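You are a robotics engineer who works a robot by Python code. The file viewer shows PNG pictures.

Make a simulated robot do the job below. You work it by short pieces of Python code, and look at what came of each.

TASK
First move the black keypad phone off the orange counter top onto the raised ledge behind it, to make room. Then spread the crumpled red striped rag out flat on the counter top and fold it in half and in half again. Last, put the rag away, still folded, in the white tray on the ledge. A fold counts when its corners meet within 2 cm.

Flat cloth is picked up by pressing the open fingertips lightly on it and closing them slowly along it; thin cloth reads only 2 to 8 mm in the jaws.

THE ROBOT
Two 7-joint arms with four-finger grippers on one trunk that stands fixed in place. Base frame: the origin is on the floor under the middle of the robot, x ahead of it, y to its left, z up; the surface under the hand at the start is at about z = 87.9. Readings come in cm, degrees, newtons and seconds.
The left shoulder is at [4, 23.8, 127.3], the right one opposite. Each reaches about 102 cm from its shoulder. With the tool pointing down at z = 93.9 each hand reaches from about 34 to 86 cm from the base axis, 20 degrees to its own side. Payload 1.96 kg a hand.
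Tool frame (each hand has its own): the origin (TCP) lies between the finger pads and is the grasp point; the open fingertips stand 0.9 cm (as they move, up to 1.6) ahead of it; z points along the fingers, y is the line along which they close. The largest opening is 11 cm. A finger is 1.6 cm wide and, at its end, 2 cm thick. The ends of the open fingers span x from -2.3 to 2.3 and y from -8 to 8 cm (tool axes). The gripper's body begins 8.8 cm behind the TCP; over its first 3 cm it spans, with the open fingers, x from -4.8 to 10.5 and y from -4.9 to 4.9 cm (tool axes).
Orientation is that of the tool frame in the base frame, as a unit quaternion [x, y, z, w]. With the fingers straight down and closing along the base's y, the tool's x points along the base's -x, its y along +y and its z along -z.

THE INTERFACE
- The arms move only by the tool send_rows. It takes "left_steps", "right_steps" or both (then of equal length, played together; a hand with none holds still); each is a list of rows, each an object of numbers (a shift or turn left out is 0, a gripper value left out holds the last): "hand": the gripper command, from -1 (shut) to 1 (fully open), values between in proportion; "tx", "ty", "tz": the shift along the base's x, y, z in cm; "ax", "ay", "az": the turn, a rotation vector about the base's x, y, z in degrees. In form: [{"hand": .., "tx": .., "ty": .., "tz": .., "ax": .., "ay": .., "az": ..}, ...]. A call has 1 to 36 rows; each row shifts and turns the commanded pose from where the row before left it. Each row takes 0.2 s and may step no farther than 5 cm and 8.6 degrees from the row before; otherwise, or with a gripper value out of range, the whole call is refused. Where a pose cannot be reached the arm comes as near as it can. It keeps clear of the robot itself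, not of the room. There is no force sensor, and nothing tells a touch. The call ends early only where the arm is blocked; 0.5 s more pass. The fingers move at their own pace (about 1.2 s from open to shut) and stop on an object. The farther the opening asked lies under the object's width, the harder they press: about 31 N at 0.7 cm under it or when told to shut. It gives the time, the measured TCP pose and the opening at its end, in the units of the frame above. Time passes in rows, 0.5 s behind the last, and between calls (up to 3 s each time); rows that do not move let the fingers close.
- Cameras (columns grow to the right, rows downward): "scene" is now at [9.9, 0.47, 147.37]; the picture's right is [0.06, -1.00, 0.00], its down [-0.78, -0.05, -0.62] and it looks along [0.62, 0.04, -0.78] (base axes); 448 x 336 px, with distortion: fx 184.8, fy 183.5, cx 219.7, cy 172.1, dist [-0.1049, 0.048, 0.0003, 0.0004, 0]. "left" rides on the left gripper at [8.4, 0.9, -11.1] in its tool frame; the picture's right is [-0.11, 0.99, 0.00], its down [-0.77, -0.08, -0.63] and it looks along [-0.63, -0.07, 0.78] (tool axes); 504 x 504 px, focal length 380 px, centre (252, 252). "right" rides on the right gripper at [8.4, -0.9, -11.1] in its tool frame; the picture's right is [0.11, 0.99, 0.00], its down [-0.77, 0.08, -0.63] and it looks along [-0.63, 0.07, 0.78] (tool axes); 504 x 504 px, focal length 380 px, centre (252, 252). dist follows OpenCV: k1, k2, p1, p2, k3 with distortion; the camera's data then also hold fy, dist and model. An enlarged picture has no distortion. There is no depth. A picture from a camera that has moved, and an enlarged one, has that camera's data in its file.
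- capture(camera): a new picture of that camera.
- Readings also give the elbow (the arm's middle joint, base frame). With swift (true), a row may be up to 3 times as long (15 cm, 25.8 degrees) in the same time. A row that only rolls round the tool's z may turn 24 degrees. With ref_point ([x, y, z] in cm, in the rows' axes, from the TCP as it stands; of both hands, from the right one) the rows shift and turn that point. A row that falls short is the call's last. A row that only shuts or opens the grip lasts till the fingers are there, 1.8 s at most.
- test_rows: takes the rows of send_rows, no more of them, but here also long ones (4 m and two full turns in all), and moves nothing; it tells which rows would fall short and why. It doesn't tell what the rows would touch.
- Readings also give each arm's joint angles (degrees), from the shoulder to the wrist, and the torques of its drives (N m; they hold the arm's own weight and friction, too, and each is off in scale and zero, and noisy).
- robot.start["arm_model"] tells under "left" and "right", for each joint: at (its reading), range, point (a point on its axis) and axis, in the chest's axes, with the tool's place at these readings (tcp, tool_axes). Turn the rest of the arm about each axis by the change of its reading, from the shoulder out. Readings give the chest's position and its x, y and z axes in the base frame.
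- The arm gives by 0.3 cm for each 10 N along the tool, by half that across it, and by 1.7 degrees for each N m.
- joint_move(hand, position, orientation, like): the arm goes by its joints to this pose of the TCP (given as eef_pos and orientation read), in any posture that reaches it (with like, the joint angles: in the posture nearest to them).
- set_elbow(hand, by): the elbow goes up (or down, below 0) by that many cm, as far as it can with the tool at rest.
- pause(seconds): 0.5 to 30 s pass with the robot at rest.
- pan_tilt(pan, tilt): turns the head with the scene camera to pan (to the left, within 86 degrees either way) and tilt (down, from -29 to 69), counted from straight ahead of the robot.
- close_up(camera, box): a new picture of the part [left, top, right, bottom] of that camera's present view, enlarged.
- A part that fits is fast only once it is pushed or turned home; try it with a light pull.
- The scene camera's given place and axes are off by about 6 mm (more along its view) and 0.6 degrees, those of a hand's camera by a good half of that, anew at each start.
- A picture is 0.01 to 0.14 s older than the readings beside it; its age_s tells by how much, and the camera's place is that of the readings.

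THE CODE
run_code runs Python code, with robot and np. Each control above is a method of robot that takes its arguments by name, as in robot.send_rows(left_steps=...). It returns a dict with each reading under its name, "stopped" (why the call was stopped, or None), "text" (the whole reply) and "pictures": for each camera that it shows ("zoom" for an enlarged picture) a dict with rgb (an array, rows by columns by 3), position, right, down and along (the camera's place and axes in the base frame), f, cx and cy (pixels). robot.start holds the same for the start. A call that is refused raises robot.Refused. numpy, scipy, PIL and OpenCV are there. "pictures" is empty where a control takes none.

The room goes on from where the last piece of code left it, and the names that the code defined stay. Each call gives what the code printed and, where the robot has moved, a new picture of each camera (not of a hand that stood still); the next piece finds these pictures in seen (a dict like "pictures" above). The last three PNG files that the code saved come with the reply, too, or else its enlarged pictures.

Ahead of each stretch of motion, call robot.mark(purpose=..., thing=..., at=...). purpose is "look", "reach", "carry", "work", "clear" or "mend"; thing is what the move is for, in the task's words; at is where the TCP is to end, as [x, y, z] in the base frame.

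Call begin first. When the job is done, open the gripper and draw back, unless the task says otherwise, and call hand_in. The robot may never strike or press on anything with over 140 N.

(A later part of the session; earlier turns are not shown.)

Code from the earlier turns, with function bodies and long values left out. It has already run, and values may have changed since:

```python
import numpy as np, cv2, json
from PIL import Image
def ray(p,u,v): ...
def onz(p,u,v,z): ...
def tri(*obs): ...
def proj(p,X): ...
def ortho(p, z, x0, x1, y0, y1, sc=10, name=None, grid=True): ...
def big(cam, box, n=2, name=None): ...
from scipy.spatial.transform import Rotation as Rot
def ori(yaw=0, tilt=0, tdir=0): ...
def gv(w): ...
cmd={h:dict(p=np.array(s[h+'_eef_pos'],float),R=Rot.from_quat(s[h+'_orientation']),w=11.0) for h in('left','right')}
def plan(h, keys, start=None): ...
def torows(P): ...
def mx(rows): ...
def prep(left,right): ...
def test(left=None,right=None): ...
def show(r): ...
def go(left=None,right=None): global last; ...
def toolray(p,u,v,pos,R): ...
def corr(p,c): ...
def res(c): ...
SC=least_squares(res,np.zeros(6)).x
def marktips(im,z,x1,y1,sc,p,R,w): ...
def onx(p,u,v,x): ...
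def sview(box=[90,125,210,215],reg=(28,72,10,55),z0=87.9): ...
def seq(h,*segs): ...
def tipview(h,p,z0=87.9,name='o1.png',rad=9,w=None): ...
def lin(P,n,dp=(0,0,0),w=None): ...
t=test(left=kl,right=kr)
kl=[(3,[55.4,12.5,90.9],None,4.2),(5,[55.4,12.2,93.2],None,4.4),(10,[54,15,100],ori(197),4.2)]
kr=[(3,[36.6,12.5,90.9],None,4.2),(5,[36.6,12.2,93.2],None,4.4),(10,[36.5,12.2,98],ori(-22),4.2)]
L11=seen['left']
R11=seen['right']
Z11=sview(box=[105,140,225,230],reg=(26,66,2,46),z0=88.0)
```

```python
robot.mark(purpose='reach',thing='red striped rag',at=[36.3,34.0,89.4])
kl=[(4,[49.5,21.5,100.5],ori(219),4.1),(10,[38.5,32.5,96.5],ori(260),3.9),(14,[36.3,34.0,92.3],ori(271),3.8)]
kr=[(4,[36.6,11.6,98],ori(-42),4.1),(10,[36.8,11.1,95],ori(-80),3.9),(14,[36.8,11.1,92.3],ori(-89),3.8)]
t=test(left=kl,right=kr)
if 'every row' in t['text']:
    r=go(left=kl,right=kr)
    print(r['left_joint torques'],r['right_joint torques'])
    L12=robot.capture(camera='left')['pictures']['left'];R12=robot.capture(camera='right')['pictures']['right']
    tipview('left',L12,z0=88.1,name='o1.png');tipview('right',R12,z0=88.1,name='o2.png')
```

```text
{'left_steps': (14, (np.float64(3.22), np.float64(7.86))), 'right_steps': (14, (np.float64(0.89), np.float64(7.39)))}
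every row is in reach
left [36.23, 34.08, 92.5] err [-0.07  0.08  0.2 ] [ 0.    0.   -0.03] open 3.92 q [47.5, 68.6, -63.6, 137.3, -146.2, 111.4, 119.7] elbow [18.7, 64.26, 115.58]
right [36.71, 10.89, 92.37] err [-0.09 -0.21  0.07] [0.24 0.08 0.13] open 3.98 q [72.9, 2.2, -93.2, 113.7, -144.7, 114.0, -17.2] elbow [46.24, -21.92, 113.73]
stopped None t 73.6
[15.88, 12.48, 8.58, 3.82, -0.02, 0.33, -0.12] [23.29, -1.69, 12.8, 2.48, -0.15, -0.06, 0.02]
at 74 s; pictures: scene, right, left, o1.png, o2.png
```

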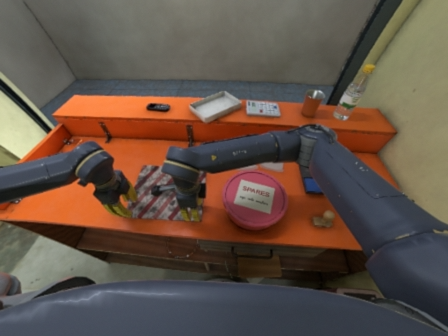

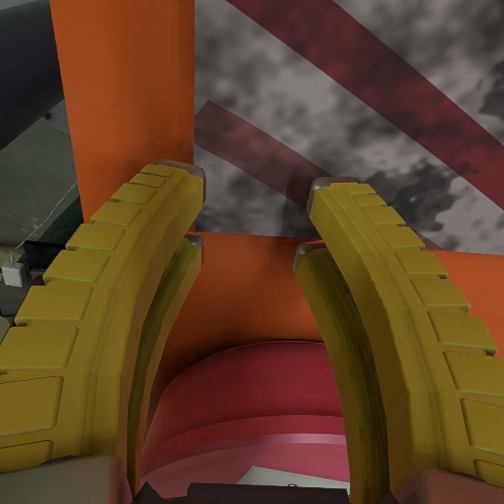

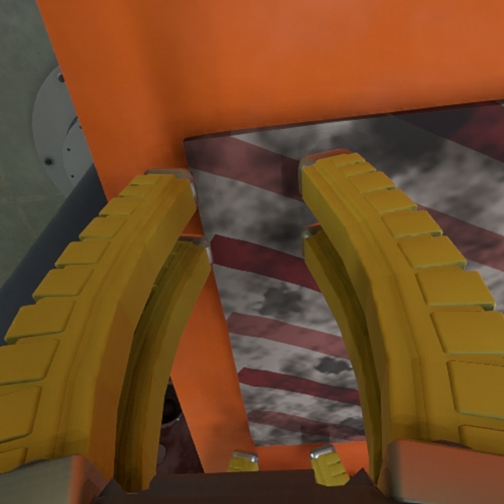

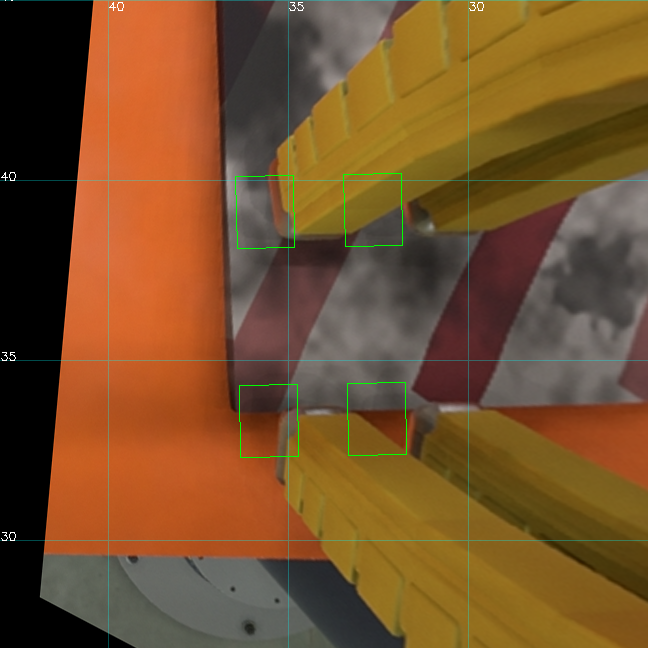

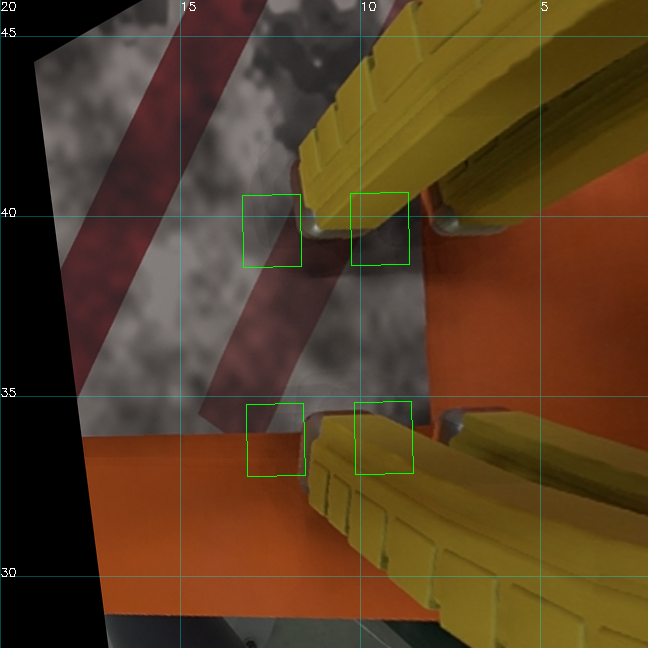

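```python
Pl=plan('left',[(4,[36.3,33.9,89.2],None,None)]);Pr=plan('right',[(4,[36.8,11.1,89.25],None,None)])
lin(Pl,6,(0.66,0,0.1),0);lin(Pr,6,(0.66,0,0.1),0)
lin(Pl,1);lin(Pr,1)
r=go(left=Pl,right=Pr)
print(r['left_joint torques'],r['right_joint torques'])
```

```text
left [36.95, 34.07, 89.47] err [-0.01  0.17  0.17] [ 0.    0.   -0.03] open 0.13 q [44.6, 67.1, -64.6, 134.5, -148.5, 108.5, 120.0] elbow [19.03, 63.39, 114.01]
right [37.38, 10.95, 89.59] err [-0.08 -0.15  0.24] [ 0.08 -0.24 -0.03] open 0.13 q [71.2, 2.4, -95.4, 111.3, -146.2, 111.3, -17.6] elbow [45.64, -22.46, 112.73]
stopped None t 76.5
[15.82, 12.33, 7.82, 4.04, 0.05, 0.38, -0.15] [23.76, -2.63, 11.64, 2.79, 0.06, 0.05, -0.03]
at 77 s; pictures: scene, right, left
```

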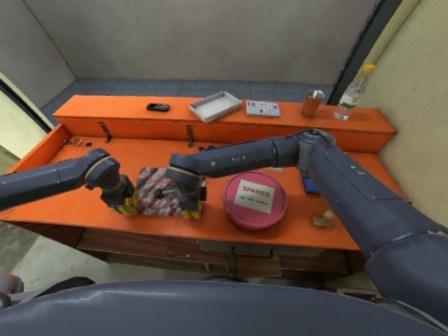

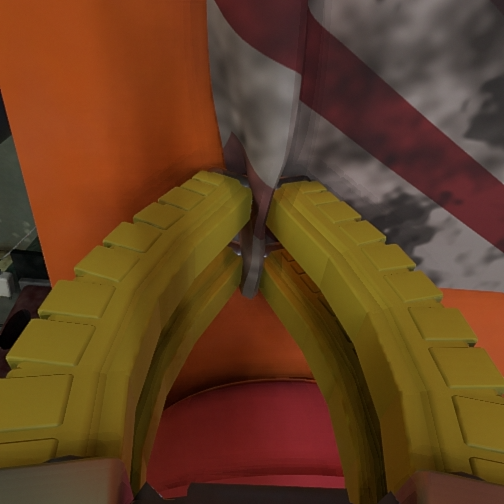

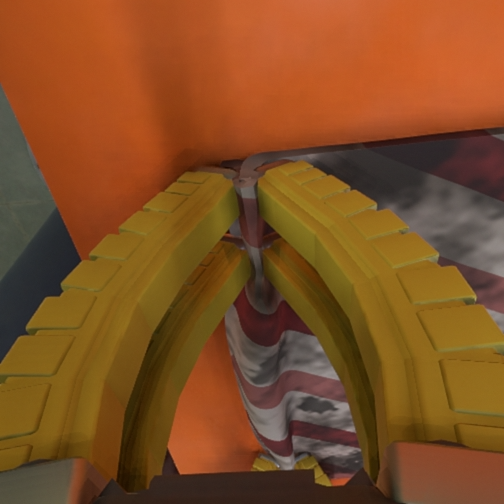

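```python
L13=big('left',[170,110,340,330],1,'b1.png');R13=big('right',[170,100,340,320],1,'b2.png')
z=robot.close_up(camera='scene',box=[110,180,215,230])['pictures']['zoom']
Image.fromarray(z['rgb']).resize((z['rgb'].shape[1]*2,z['rgb'].shape[0]*2),Image.LANCZOS).save('b3.png')
Lc=robot.capture(camera='left')['pictures']['left'];Rc=robot.capture(camera='right')['pictures']['right']
print(onz(Lc,450,133,88.1),onz(Rc,480,291,88.1))
```

```text
[43.74 36.98 88.1 ] [48.46  8.2  88.1 ]
at 80 s; pictures: b1.png, b2.png, b3.png
```

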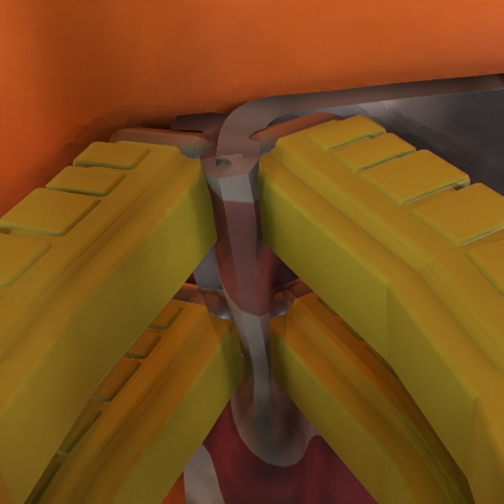

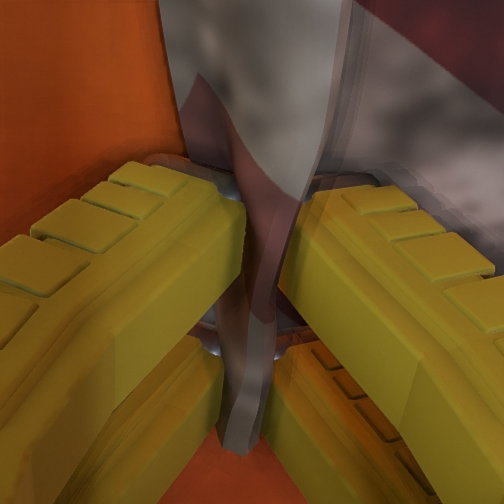

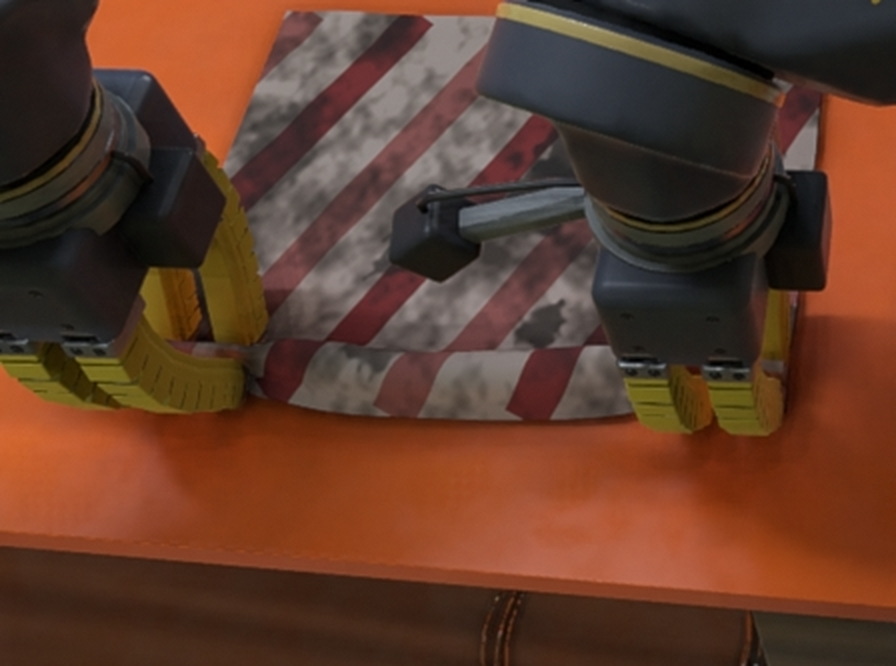

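```python
z=robot.close_up(camera='scene',box=[115,155,220,232])['pictures']['zoom'];Z13=corr(z,SC)
Image.fromarray(ortho(Z13,88.0,26,66,2,46,20)).save('o1.png')
ortho(Lc,88.1,28,60,6,42,24,'o2.png');
```

```text
at 83 s; pictures: o1.png, o2.png
```

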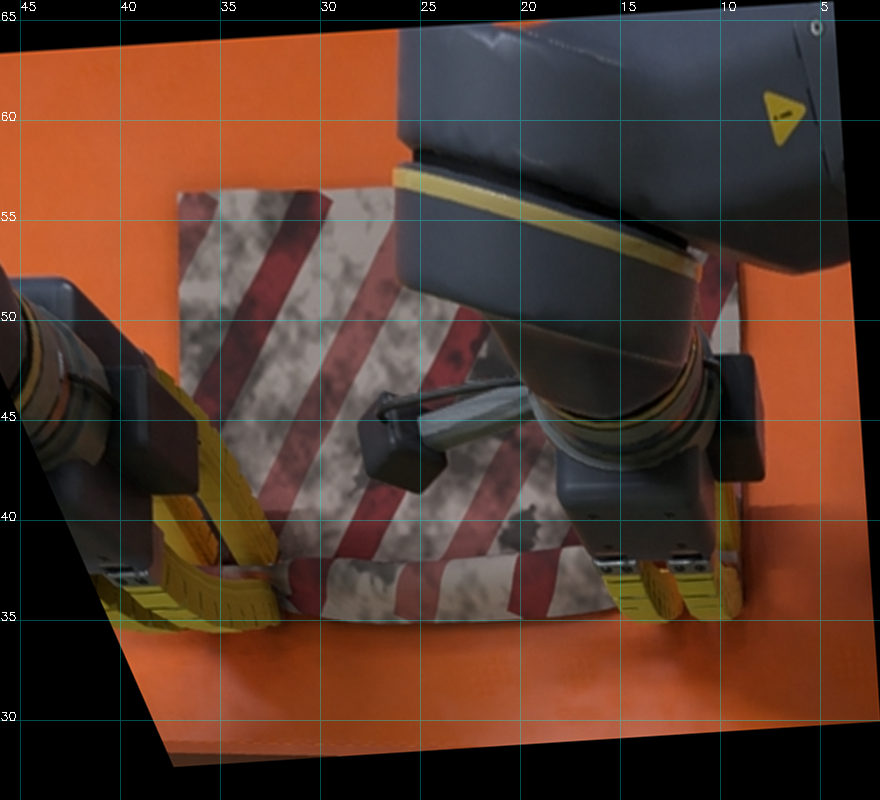

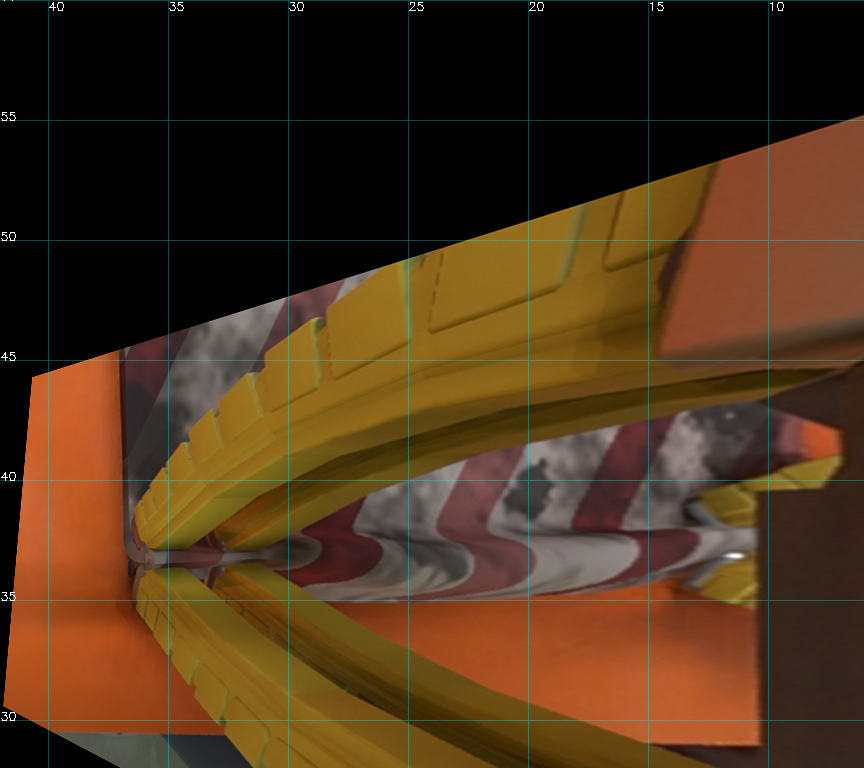

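```python
robot.mark(purpose='work',thing='red striped rag',at=[52.4,34.4,91.3])
def arc(h,p1,R1,H,n):
    c=cmd[h];P=[dict(c)];p1=np.array(p1,float);rv=(R1*c['R'].inv()).as_rotvec()
    for i in range(1,n+1):
        t=i/n;u=t*t*(3-2*t)*0.6+0.4*t;ph=np.pi*u
        a=0.75*(1-np.cos(ph))/2+0.25*u
        p=c['p']+(p1-c['p'])*a;p[2]+=H*np.sin(ph)
        P.append(dict(p=p,R=Rot.from_rotvec(rv*a)*c['R'],w=c['w']))
    return P
Pl=arc('left',[52.4,34.35,91.2],ori(271,25,180),5.8,18);Pr=arc('right',[52.8,11.6,91.2],ori(-89,25,180),5.8,18)
t=test(left=Pl,right=Pr)
if 'every row' in t['text']:
    r=go(left=Pl,right=Pr)
    Z14=sview(box=[120,140,220,215],reg=(32,66,2,46),z0=88.0)
```

```text
{'left_steps': (18, (np.float64(1.61), np.float64(2.55))), 'right_steps': (18, (np.float64(1.6), np.float64(2.55)))}
every row is in reach
left [52.54, 34.51, 91.33] err [0.14 0.16 0.13] [ 0.12 -0.17  0.05] open 0.11 q [67.7, 47.6, -78.0, 89.3, -136.2, 131.0, 85.4] elbow [34.23, 54.19, 115.96]
right [52.82, 11.43, 91.27] err [ 0.02 -0.17  0.07] [-0.22 -0.09 -0.37] open 0.13 q [75.7, -1.9, -90.8, 65.5, -117.8, 114.5, -60.8] elbow [46.79, -18.88, 116.46]
stopped None t 87.3
at 87 s; pictures: scene, right, left, b1.png, o1.png
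```

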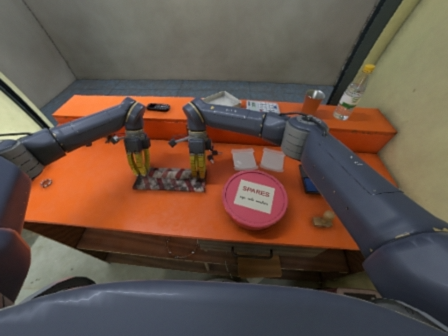

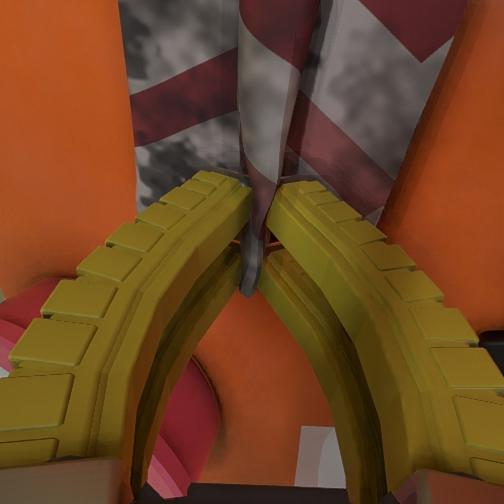

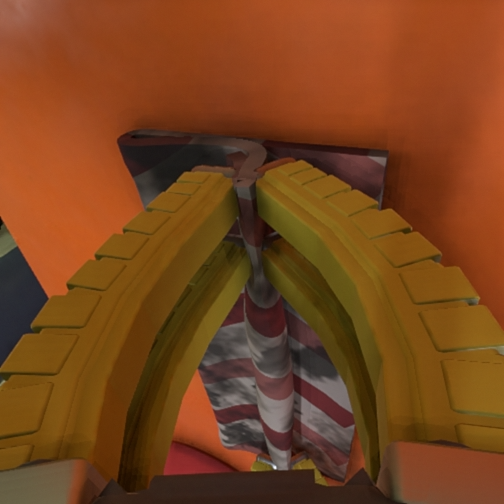

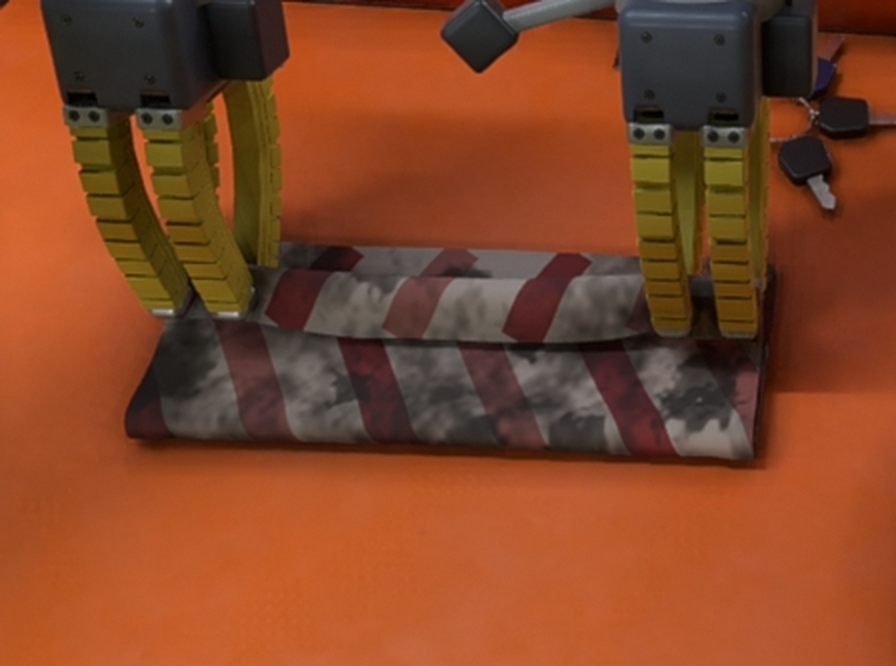

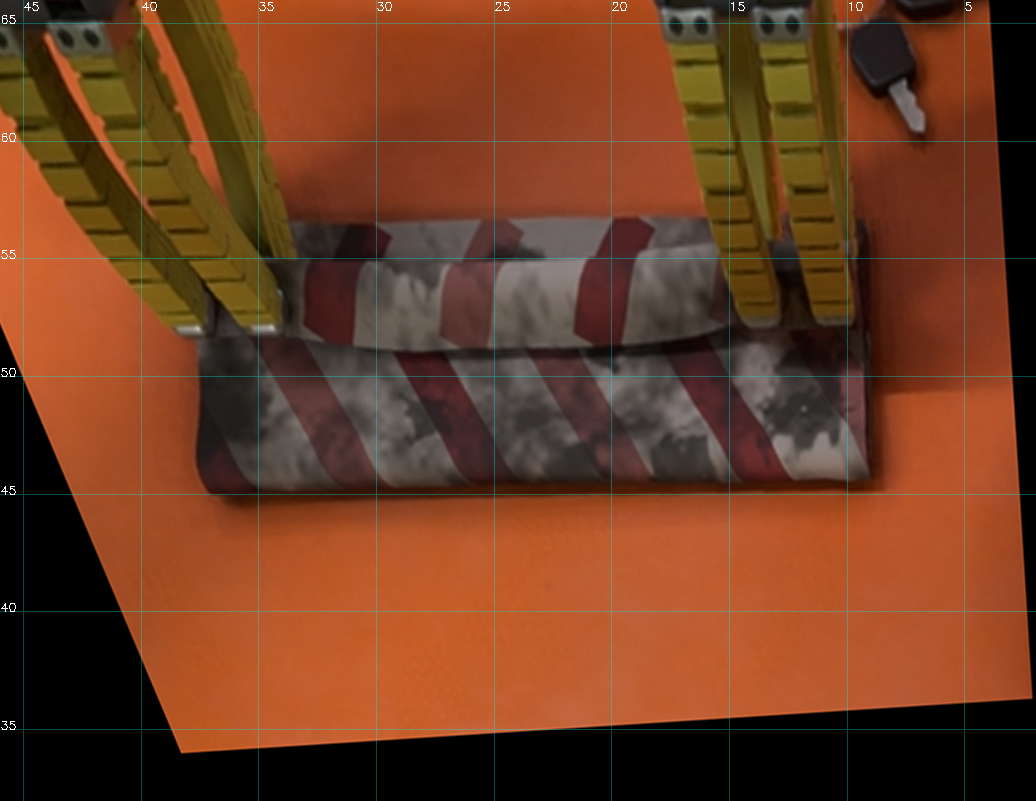

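```python
L14=big('left',[105,100,405,250],1,'b1.png')
L14a=big('left',[105,110,255,200],1,'b2.png')
L14b=big('left',[200,110,320,230],1,'b3.png')
Lc=robot.capture(camera='left')['pictures']['left'];Rc=robot.capture(camera='right')['pictures']['right']
def ony(p,u,v,y):
    o,d=ray(p,u,v); return o+d*(y-o[1])/d[1]
print(onz(Lc,118,139,88.3),onz(Lc,388,153,88.1),onz(Rc,120,10,88.4),onz(Rc,134,200,88.4),onz(Rc,467,5,88.1),onz(Rc,385,215,88.1))
print(ony(Lc,265,150,36.8),ony(Lc,243,181,36.8),ony(Lc,225,168,36.8),ony(Lc,200,141,36.9))
```

```text
[44.36 36.46 88.3 ] [56.4  36.97 88.1 ] [45.29 17.26 88.4 ] [45.16  8.84 88.4 ] [56.91 19.2  88.1 ] [56.99 12.36 88.1 ]
[51.97 36.8  88.51] [52.21 36.8  90.96] [51.15 36.8  90.26] [49.08 36.9  88.54]
at 91 s; pictures: b1.png, b2.png, b3.png
```

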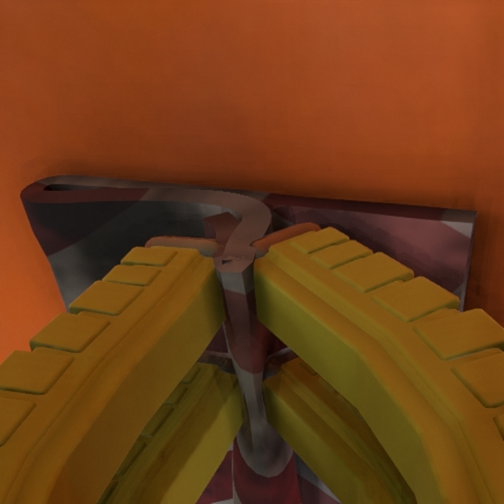

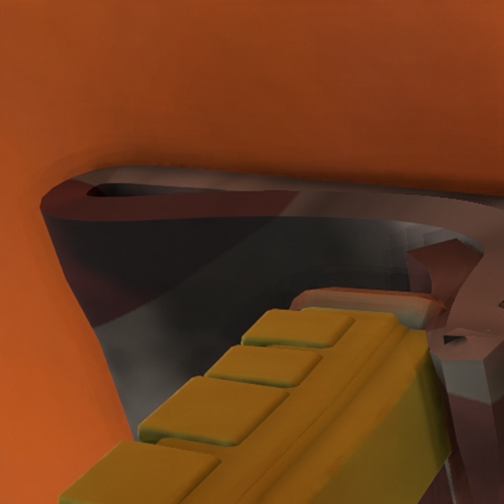

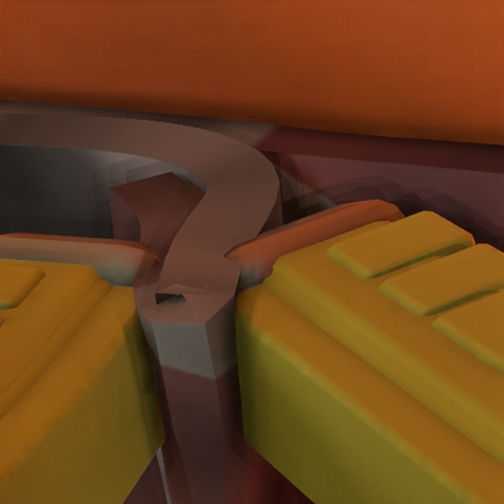

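```python
robot.mark(purpose='clear',thing='red striped rag',at=[56.5,34.6,99])
def rel(h,yaw,y,dx):
    c=cmd[h]['p']
    P=seq(h,[(2,c+[0.4,0,0.6],None,None)],[(1,None,None,1.8)],
          [(3,[54.1+dx,y,91.8],ori(yaw,15,180),3.3),(6,[55.7+dx,y,91.8],ori(yaw,5,180),3.7),(8,[56.4+dx,y,94],ori(yaw,1,180),3.8),(12,[56.3+dx,y,99],ori(yaw),4.2)])
    return P
Pl=rel('left',271,34.35,0);Pr=rel('right',-89,11.6,0.3)
t=test(left=Pl,right=Pr)
if 'every row' in t['text']:
    r=go(left=Pl,right=Pr)
    Z15=sview(box=[120,140,220,215],reg=(32,66,2,46),z0=88.5)
```

```text
{'left_steps': (15, (np.float64(1.65), np.float64(4.07))), 'right_steps': (15, (np.float64(1.65), np.float64(4.07)))}
every row is in reach
left [56.31, 34.48, 99.19] err [0.01 0.13 0.19] [0.24 0.08 0.13] open 4.36 q [68.4, 53.6, -67.6, 105.0, -142.7, 121.3, 97.7] elbow [31.47, 57.75, 117.92]
right [56.58, 11.53, 99.11] err [-0.02 -0.07  0.11] [ 0.08 -0.08 -0.35] open 4.28 q [83.5, 1.9, -89.1, 83.2, -131.9, 109.3, -44.6] elbow [48.3, -21.96, 122.19]
stopped None t 95.3
at 95 s; pictures: scene, right, left, b1.png, o1.png
```

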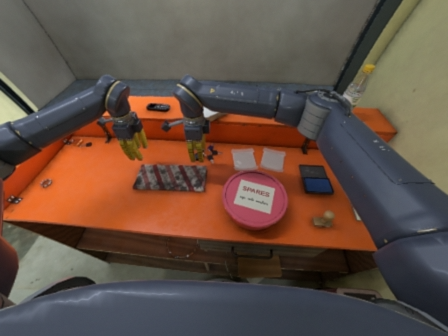

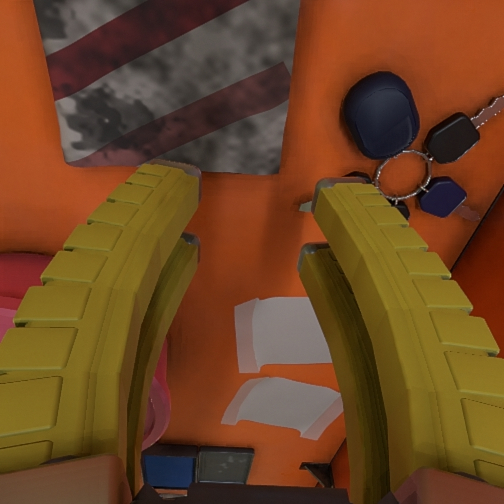

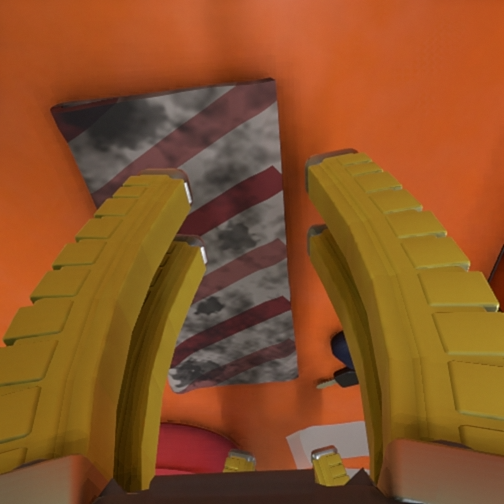

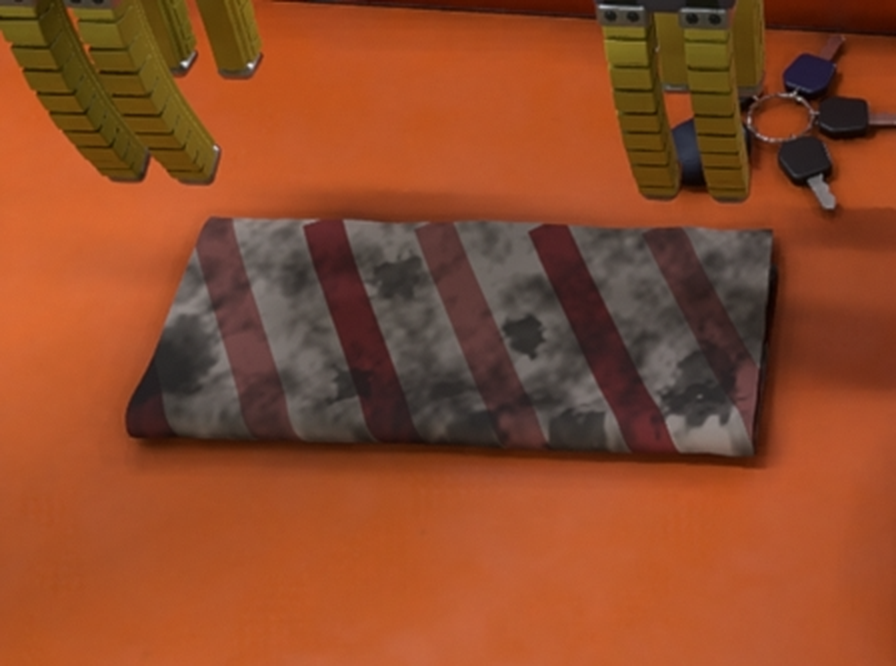

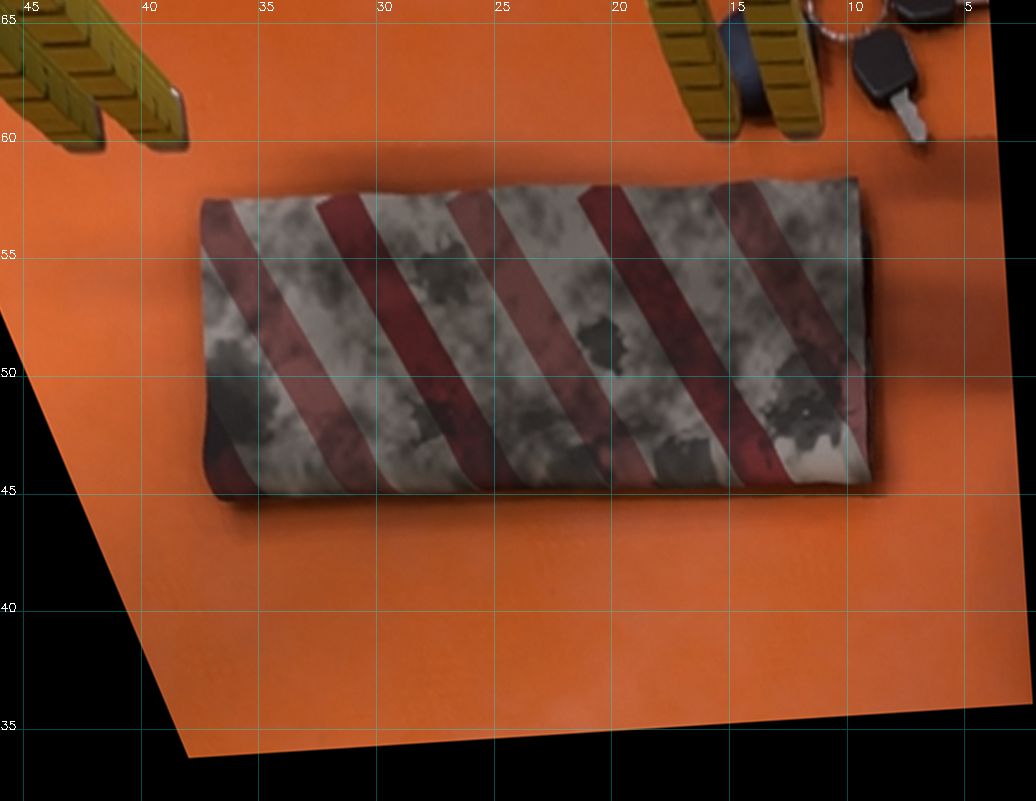

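```python
L15=seen['left'];R15=seen['right']
L15a=big('left',[205,50,305,150],1,'b1.png')
z=robot.close_up(camera='scene',box=[185,158,221,198])['pictures']['zoom'];Z15a=corr(z,SC);Image.fromarray(z['rgb']).resize((z['rgb'].shape[1]*2,z['rgb'].shape[0]*2),Image.LANCZOS).save('b2.png')
print('top right corner',tri((R15,279,174),(L15,298,378)),'top left',tri((L15,276,83),(Z15,106,109)))
print('crease right',tri((R15,66,163),(L15,176,392)),'crease left',onz(L15,52,107,88.4))
Image.fromarray(ortho(L15,88.9,40,62,4,42,24)).save('o1.png')
```

```text
top right corner (array([58.74,  8.98, 88.45]), [0.13, 0.13]) top left (array([57.61, 37.12, 88.46]), [0.17, 0.17])
crease right (array([46.14,  8.56, 89.15]), [0.14, 0.14]) crease left [45.14 36.79 88.4 ]
at 95 s; pictures: b1.png, b2.png, o1.png
```

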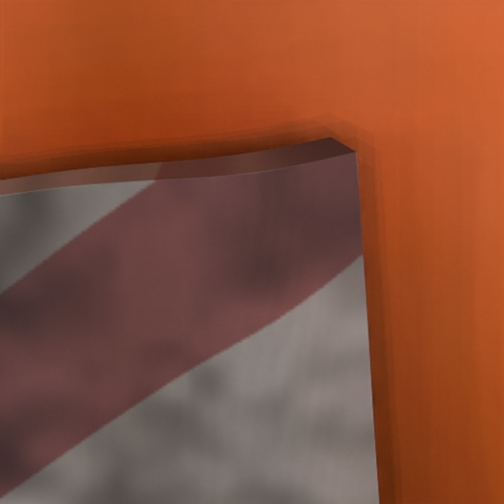

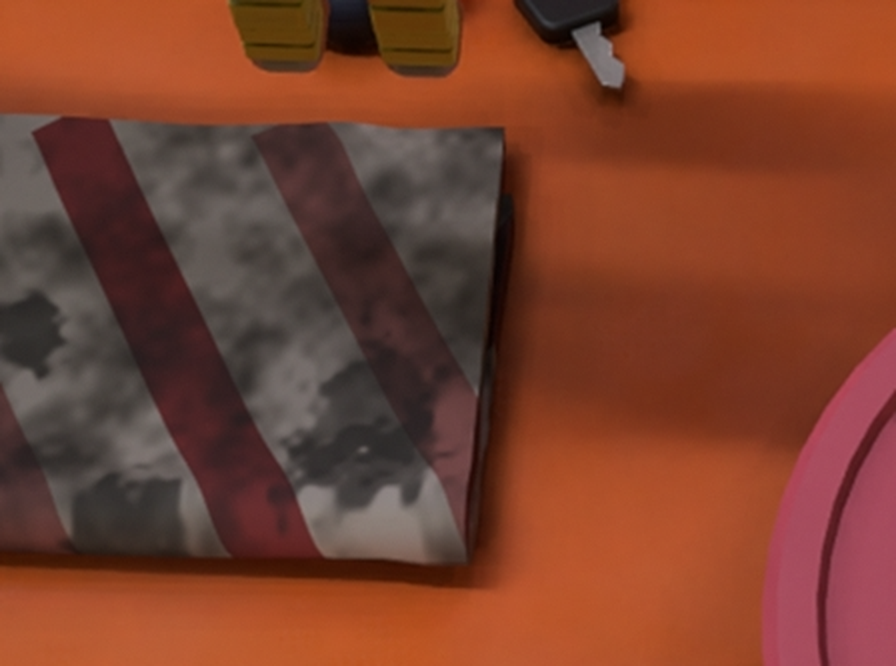

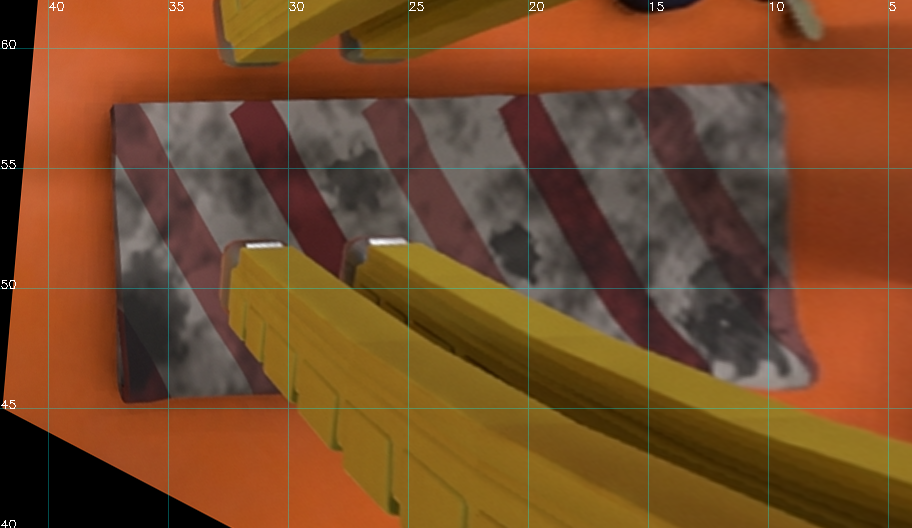

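```python
print('top corner',onz(Z15a,252,64,88.45),'bottom corner',onz(Z15a,256,98.5,88.1),onz(Z15a,256,98.5,87.9))
print('crease',onz(Z15a,234,281,88.3),onz(Z15a,120,279,88.3))
L15b=big('left',[40,70,200,130],1,'b1.png')
R15b=big('right',[200,110,320,200],1,'b2.png')
print(onz(Z14,388,133,88.1) )
```

```text
top corner [58.47  9.53 88.45] bottom corner [56.52  9.13 88.1 ] [56.68  9.16 87.9 ]
crease [45.67  8.95 88.3 ] [45.45 14.17 88.3 ]
[56.47  9.15 88.1 ]
at 95 s; pictures: b1.png, b2.png
```

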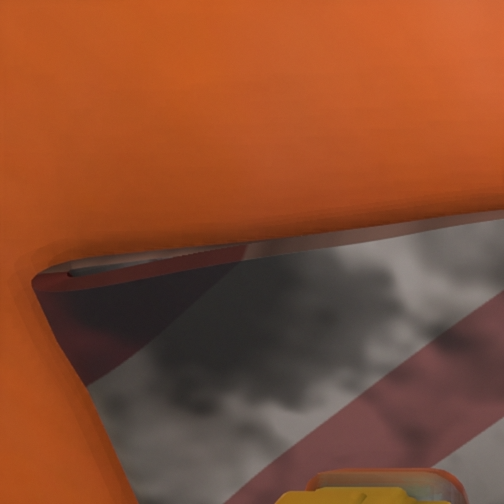

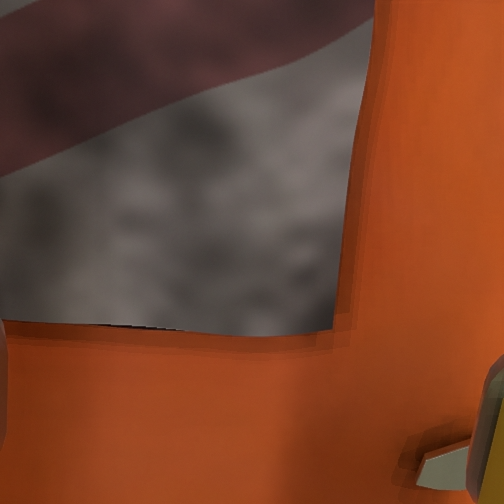

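```python
robot.mark(purpose='mend',thing='red striped rag',at=[50.3,33,90.3])
Pl=seq('left',[(5,[52.0,33.2,93],None,1.0),(8,[51.6,33,90.15],None,1.0)],[(5,[50.3,33,90.15],None,None)])
Pr=seq('right',[(5,[52.6,12.9,93],None,1.0),(8,[52.2,13.1,90.2],None,1.0)],[(5,[50.35,13.0,90.2],None,None)])
r=go(left=Pl,right=Pr)
print(r['left_joint torques'],r['right_joint torques'])
Z16=sview(box=[120,140,220,215],reg=(32,66,2,46),z0=88.5)
```

```text
left [50.22, 32.95, 90.35] err [-0.08 -0.05  0.2 ] [ 0.41 -0.08  0.13] open 1.11 q [55.6, 55.8, -66.5, 113.7, -146.6, 112.9, 107.8] elbow [27.27, 58.7, 113.01]
right [50.24, 12.95, 90.14] err [-0.11 -0.05 -0.06] [ 0.   -0.32 -0.03] open 1.16 q [74.9, 1.1, -92.7, 89.8, -138.6, 105.3, -34.7] elbow [46.63, -21.67, 115.7]
stopped None t 98.3
[23.11, 9.26, 10.67, 3.85, -0.03, 0.36, -0.07] [27.95, -2.36, 13.78, 2.01, -0.11, 0.02, -0.09]
at 98 s; pictures: scene, right, left, b1.png, o1.png
```

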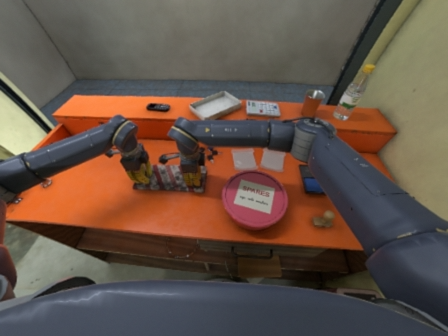

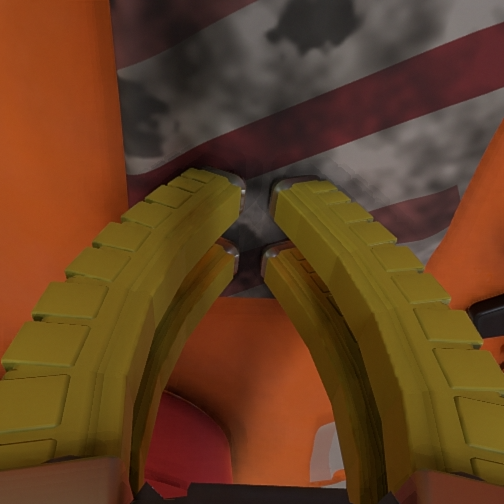

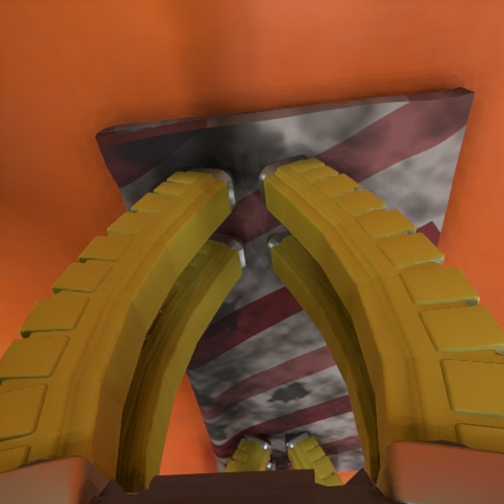

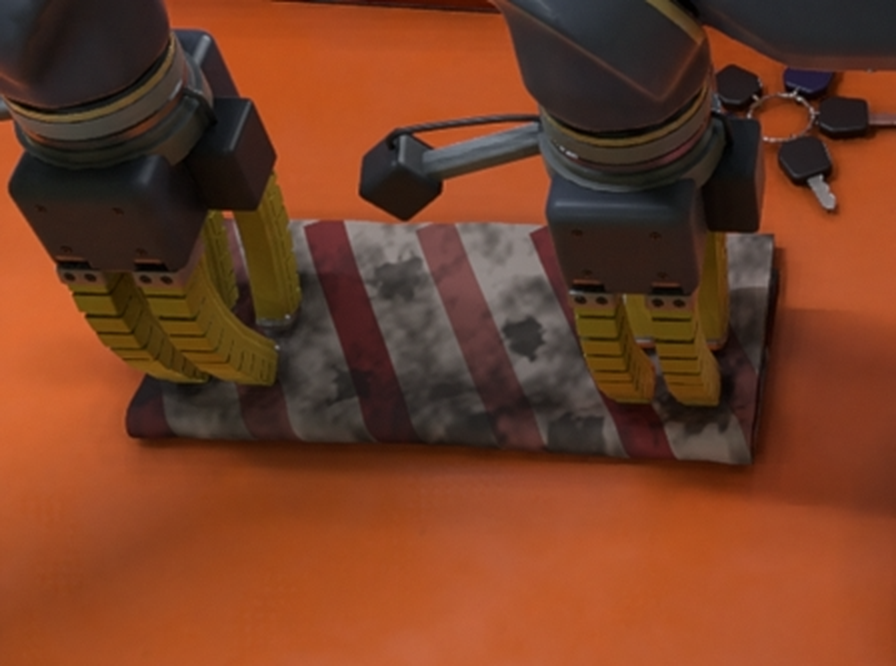

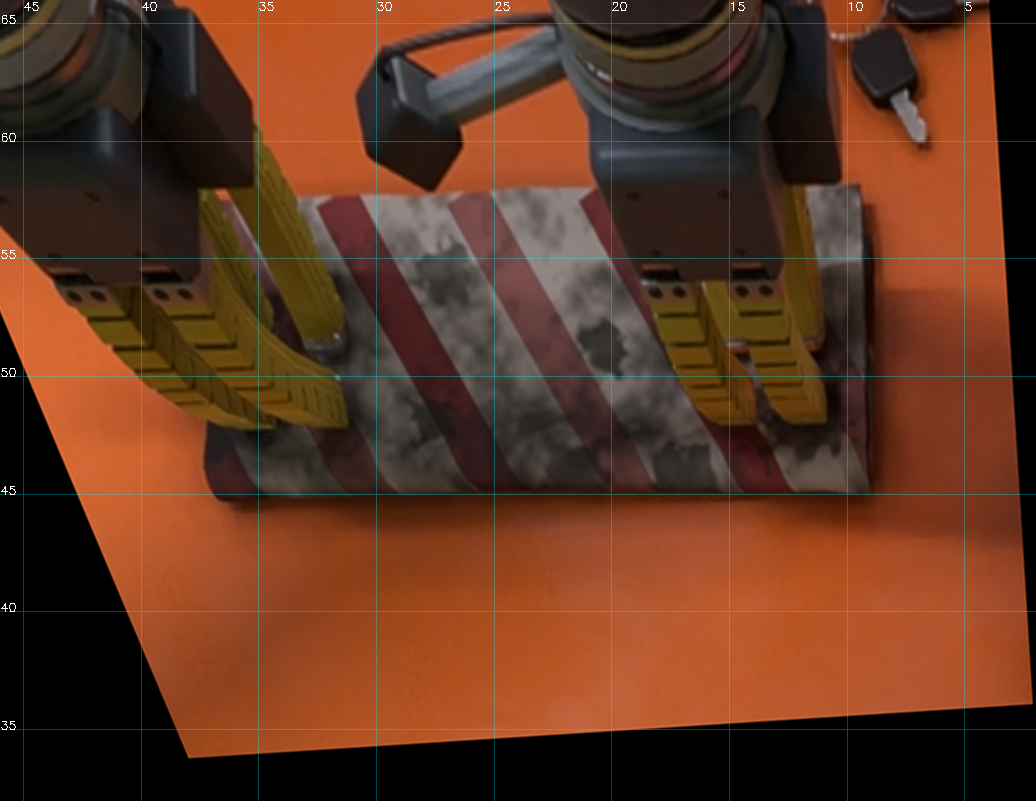

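```python
Pl=seq('left',[(2,[50.3,33,89.65],None,None)],[(4,[49.4,33,89.65],None,None)])
Pr=seq('right',[(2,[50.35,13,89.85],None,None)],[(4,[49.25,13.0,89.85],None,None)])
r=go(left=Pl,right=Pr)
print(r['left_joint torques'],r['right_joint torques'])
Z17=sview(box=[120,140,220,215],reg=(32,66,2,46),z0=88.5)
z=robot.close_up(camera='scene',box=[185,158,221,198])['pictures']['zoom'];Z17a=corr(z,SC);Image.fromarray(z['rgb']).resize((z['rgb'].shape[1]*2,z['rgb'].shape[0]*2),Image.LANCZOS).save('b2.png')
```

```text
left [49.39, 33.13, 89.86] err [-0.01  0.13  0.21] [ 0.24 -0.08  0.13] open 1.11 q [54.6, 56.4, -66.3, 114.9, -146.8, 112.3, 108.6] elbow [26.83, 58.95, 112.81]
right [49.2, 12.94, 89.95] err [-0.05 -0.06  0.1 ] [ 0.   -0.32 -0.03] open 1.16 q [74.6, 1.1, -93.1, 91.5, -139.0, 105.4, -33.0] elbow [46.78, -21.47, 115.3]
stopped None t 100.1
[21.56, 9.45, 8.73, 3.03, 0.23, 0.59, -0.05] [25.68, -2.51, 12.59, 1.6, -0.1, -0.19, 0.05]
at 100 s; pictures: scene, right, left, b1.png, o1.png, b2.png
```

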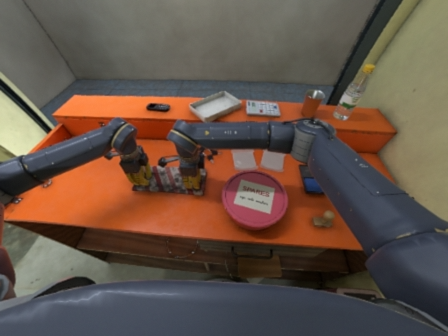

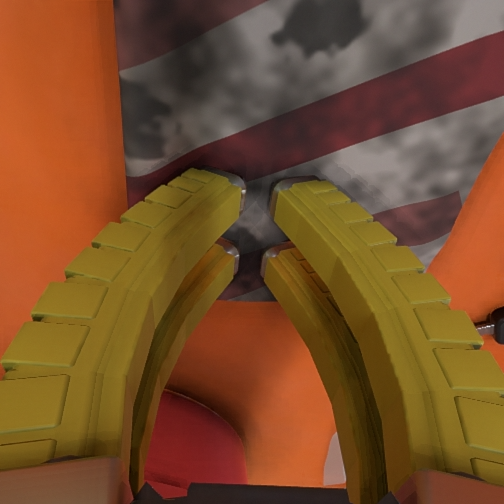

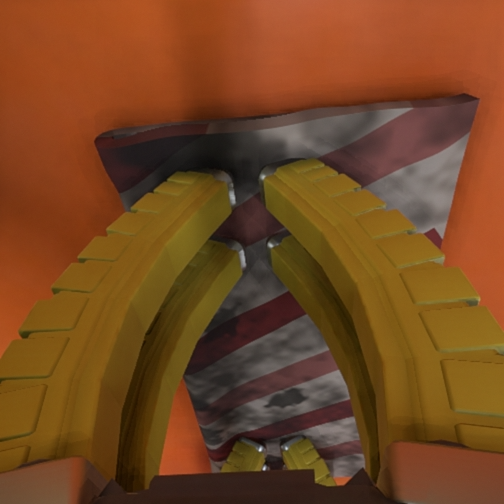

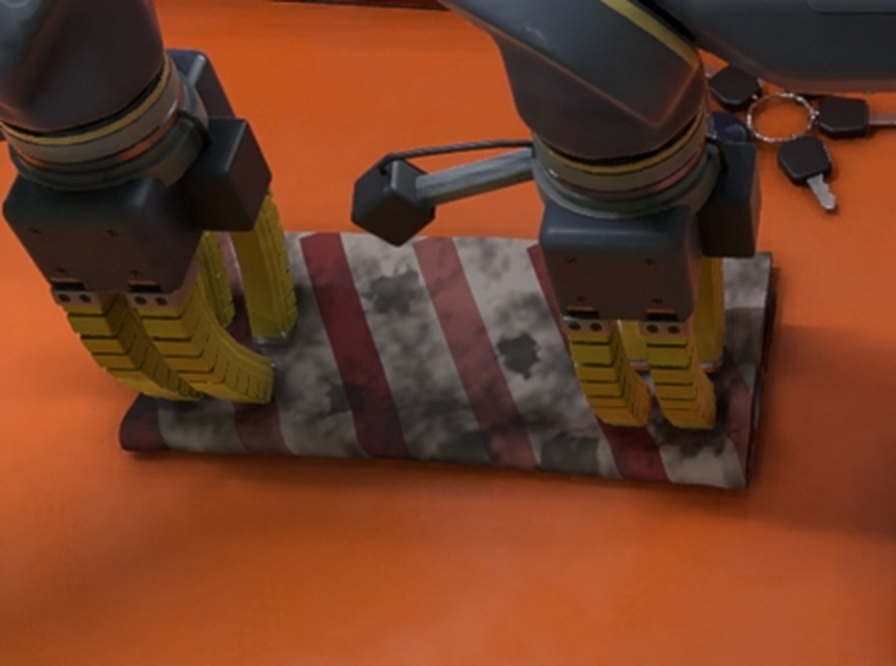

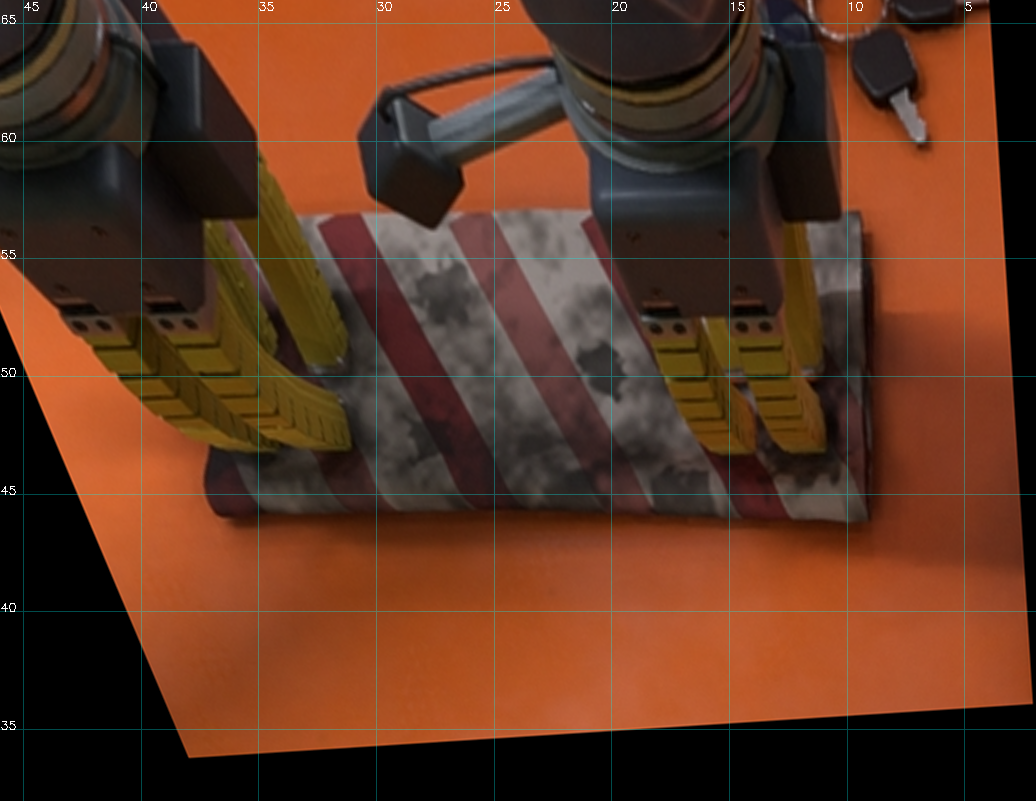

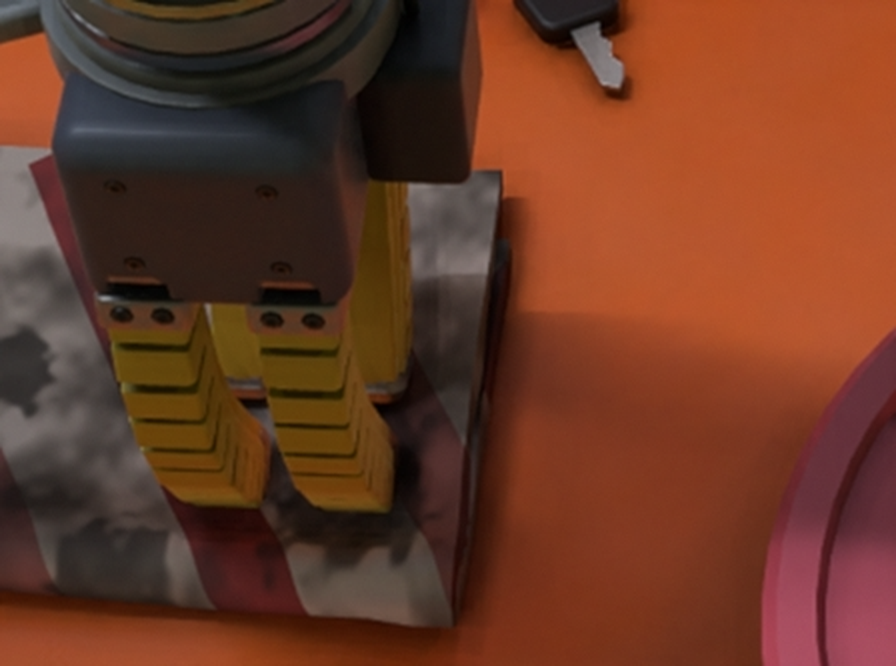

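```python
L17=seen['left'];R17=seen['right']
print('fob near',[onz(R15,u,v,88.5) for u,v in[(343,112),(348,90),(352,140)]],'key tip',onz(R15,299,208,88))
print('top corner R',onz(Z17a,250,85.5,88.45),'bottom',onz(Z17a,255,120,88.1))
print('R hem',onz(R17,503,138,88.5),onz(R17,428,275,88.5),'R side',onz(R17,250,301,88.4),'crease',onz(R17,116,5,88.3),onz(R17,127,200,88.3))
print('L corner',onz(L17,479,100,88.5),'L hem',onz(L17,443,245,88.5),'side',onz(L17,300,116,88.5),'crease',onz(L17,95,141,88.3))
```

```text
fob near [array([61.83, 13.24, 88.5 ]), array([61.78, 14.44, 88.5 ]), array([62.81, 11.69, 88.5 ])] key tip [60.73  6.34 88.  ]
top corner R [57.06  9.46 88.45] bottom [55.16  9.02 88.1 ]
R hem [57.38 17.4  88.5 ] [57.46 11.02 88.5 ] R side [49.77  8.29 88.4 ] crease [44.58 19.65 88.3 ] [44.37 13.2  88.3 ]
L corner [57.08 37.07 88.5 ] L hem [57.26 31.22 88.5 ] side [51.41 37.06 88.5 ] crease [44.38 36.73 88.3 ]
at 100 s; pictures: none, as the robot has not moved
```

```python
robot.mark(purpose='mend',thing='red striped rag',at=[58.45,34.45,89.4])
kl=[(3,[49.8,33.1,92.5],ori(271-5),1.5),(9,[54.5,33.9,94.3],ori(271-50),3.0),(16,[58.45,34.45,92.2],ori(181),3.8)]
kr=[(3,[49.7,12.9,92.7],ori(-89+5),1.5),(9,[54.3,12.0,94.5],ori(-89+50),3.0),(16,[58.35,11.4,92.3],ori(1),3.8)]
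t=test(left=kl,right=kr)
if 'every row' in t['text']:
    r=go(left=kl,right=kr)
    L18=robot.capture(camera='left')['pictures']['left'];R18=robot.capture(camera='right')['pictures']['right']
    tipview('left',L18,z0=88.45,name='o1.png');tipview('right',R18,z0=88.45,name='o2.png')
    big('left',[130,90,390,350],1,'b1.png')
```

```text
{'left_steps': (16, (np.float64(1.27), np.float64(9.15))), 'right_steps': (16, (np.float64(1.28), np.float64(9.15)))}
every row is in reach
Traceback (most recent call last):
  File "code57", line 7, in <module>
    r=go(left=kl,right=kr)
  File "code6", line 51, in go
    r=robot.send_rows(**a);last=r
Refused: row 7 steps farther than a row can; nothing moved
at 100 s; pictures: scene
```

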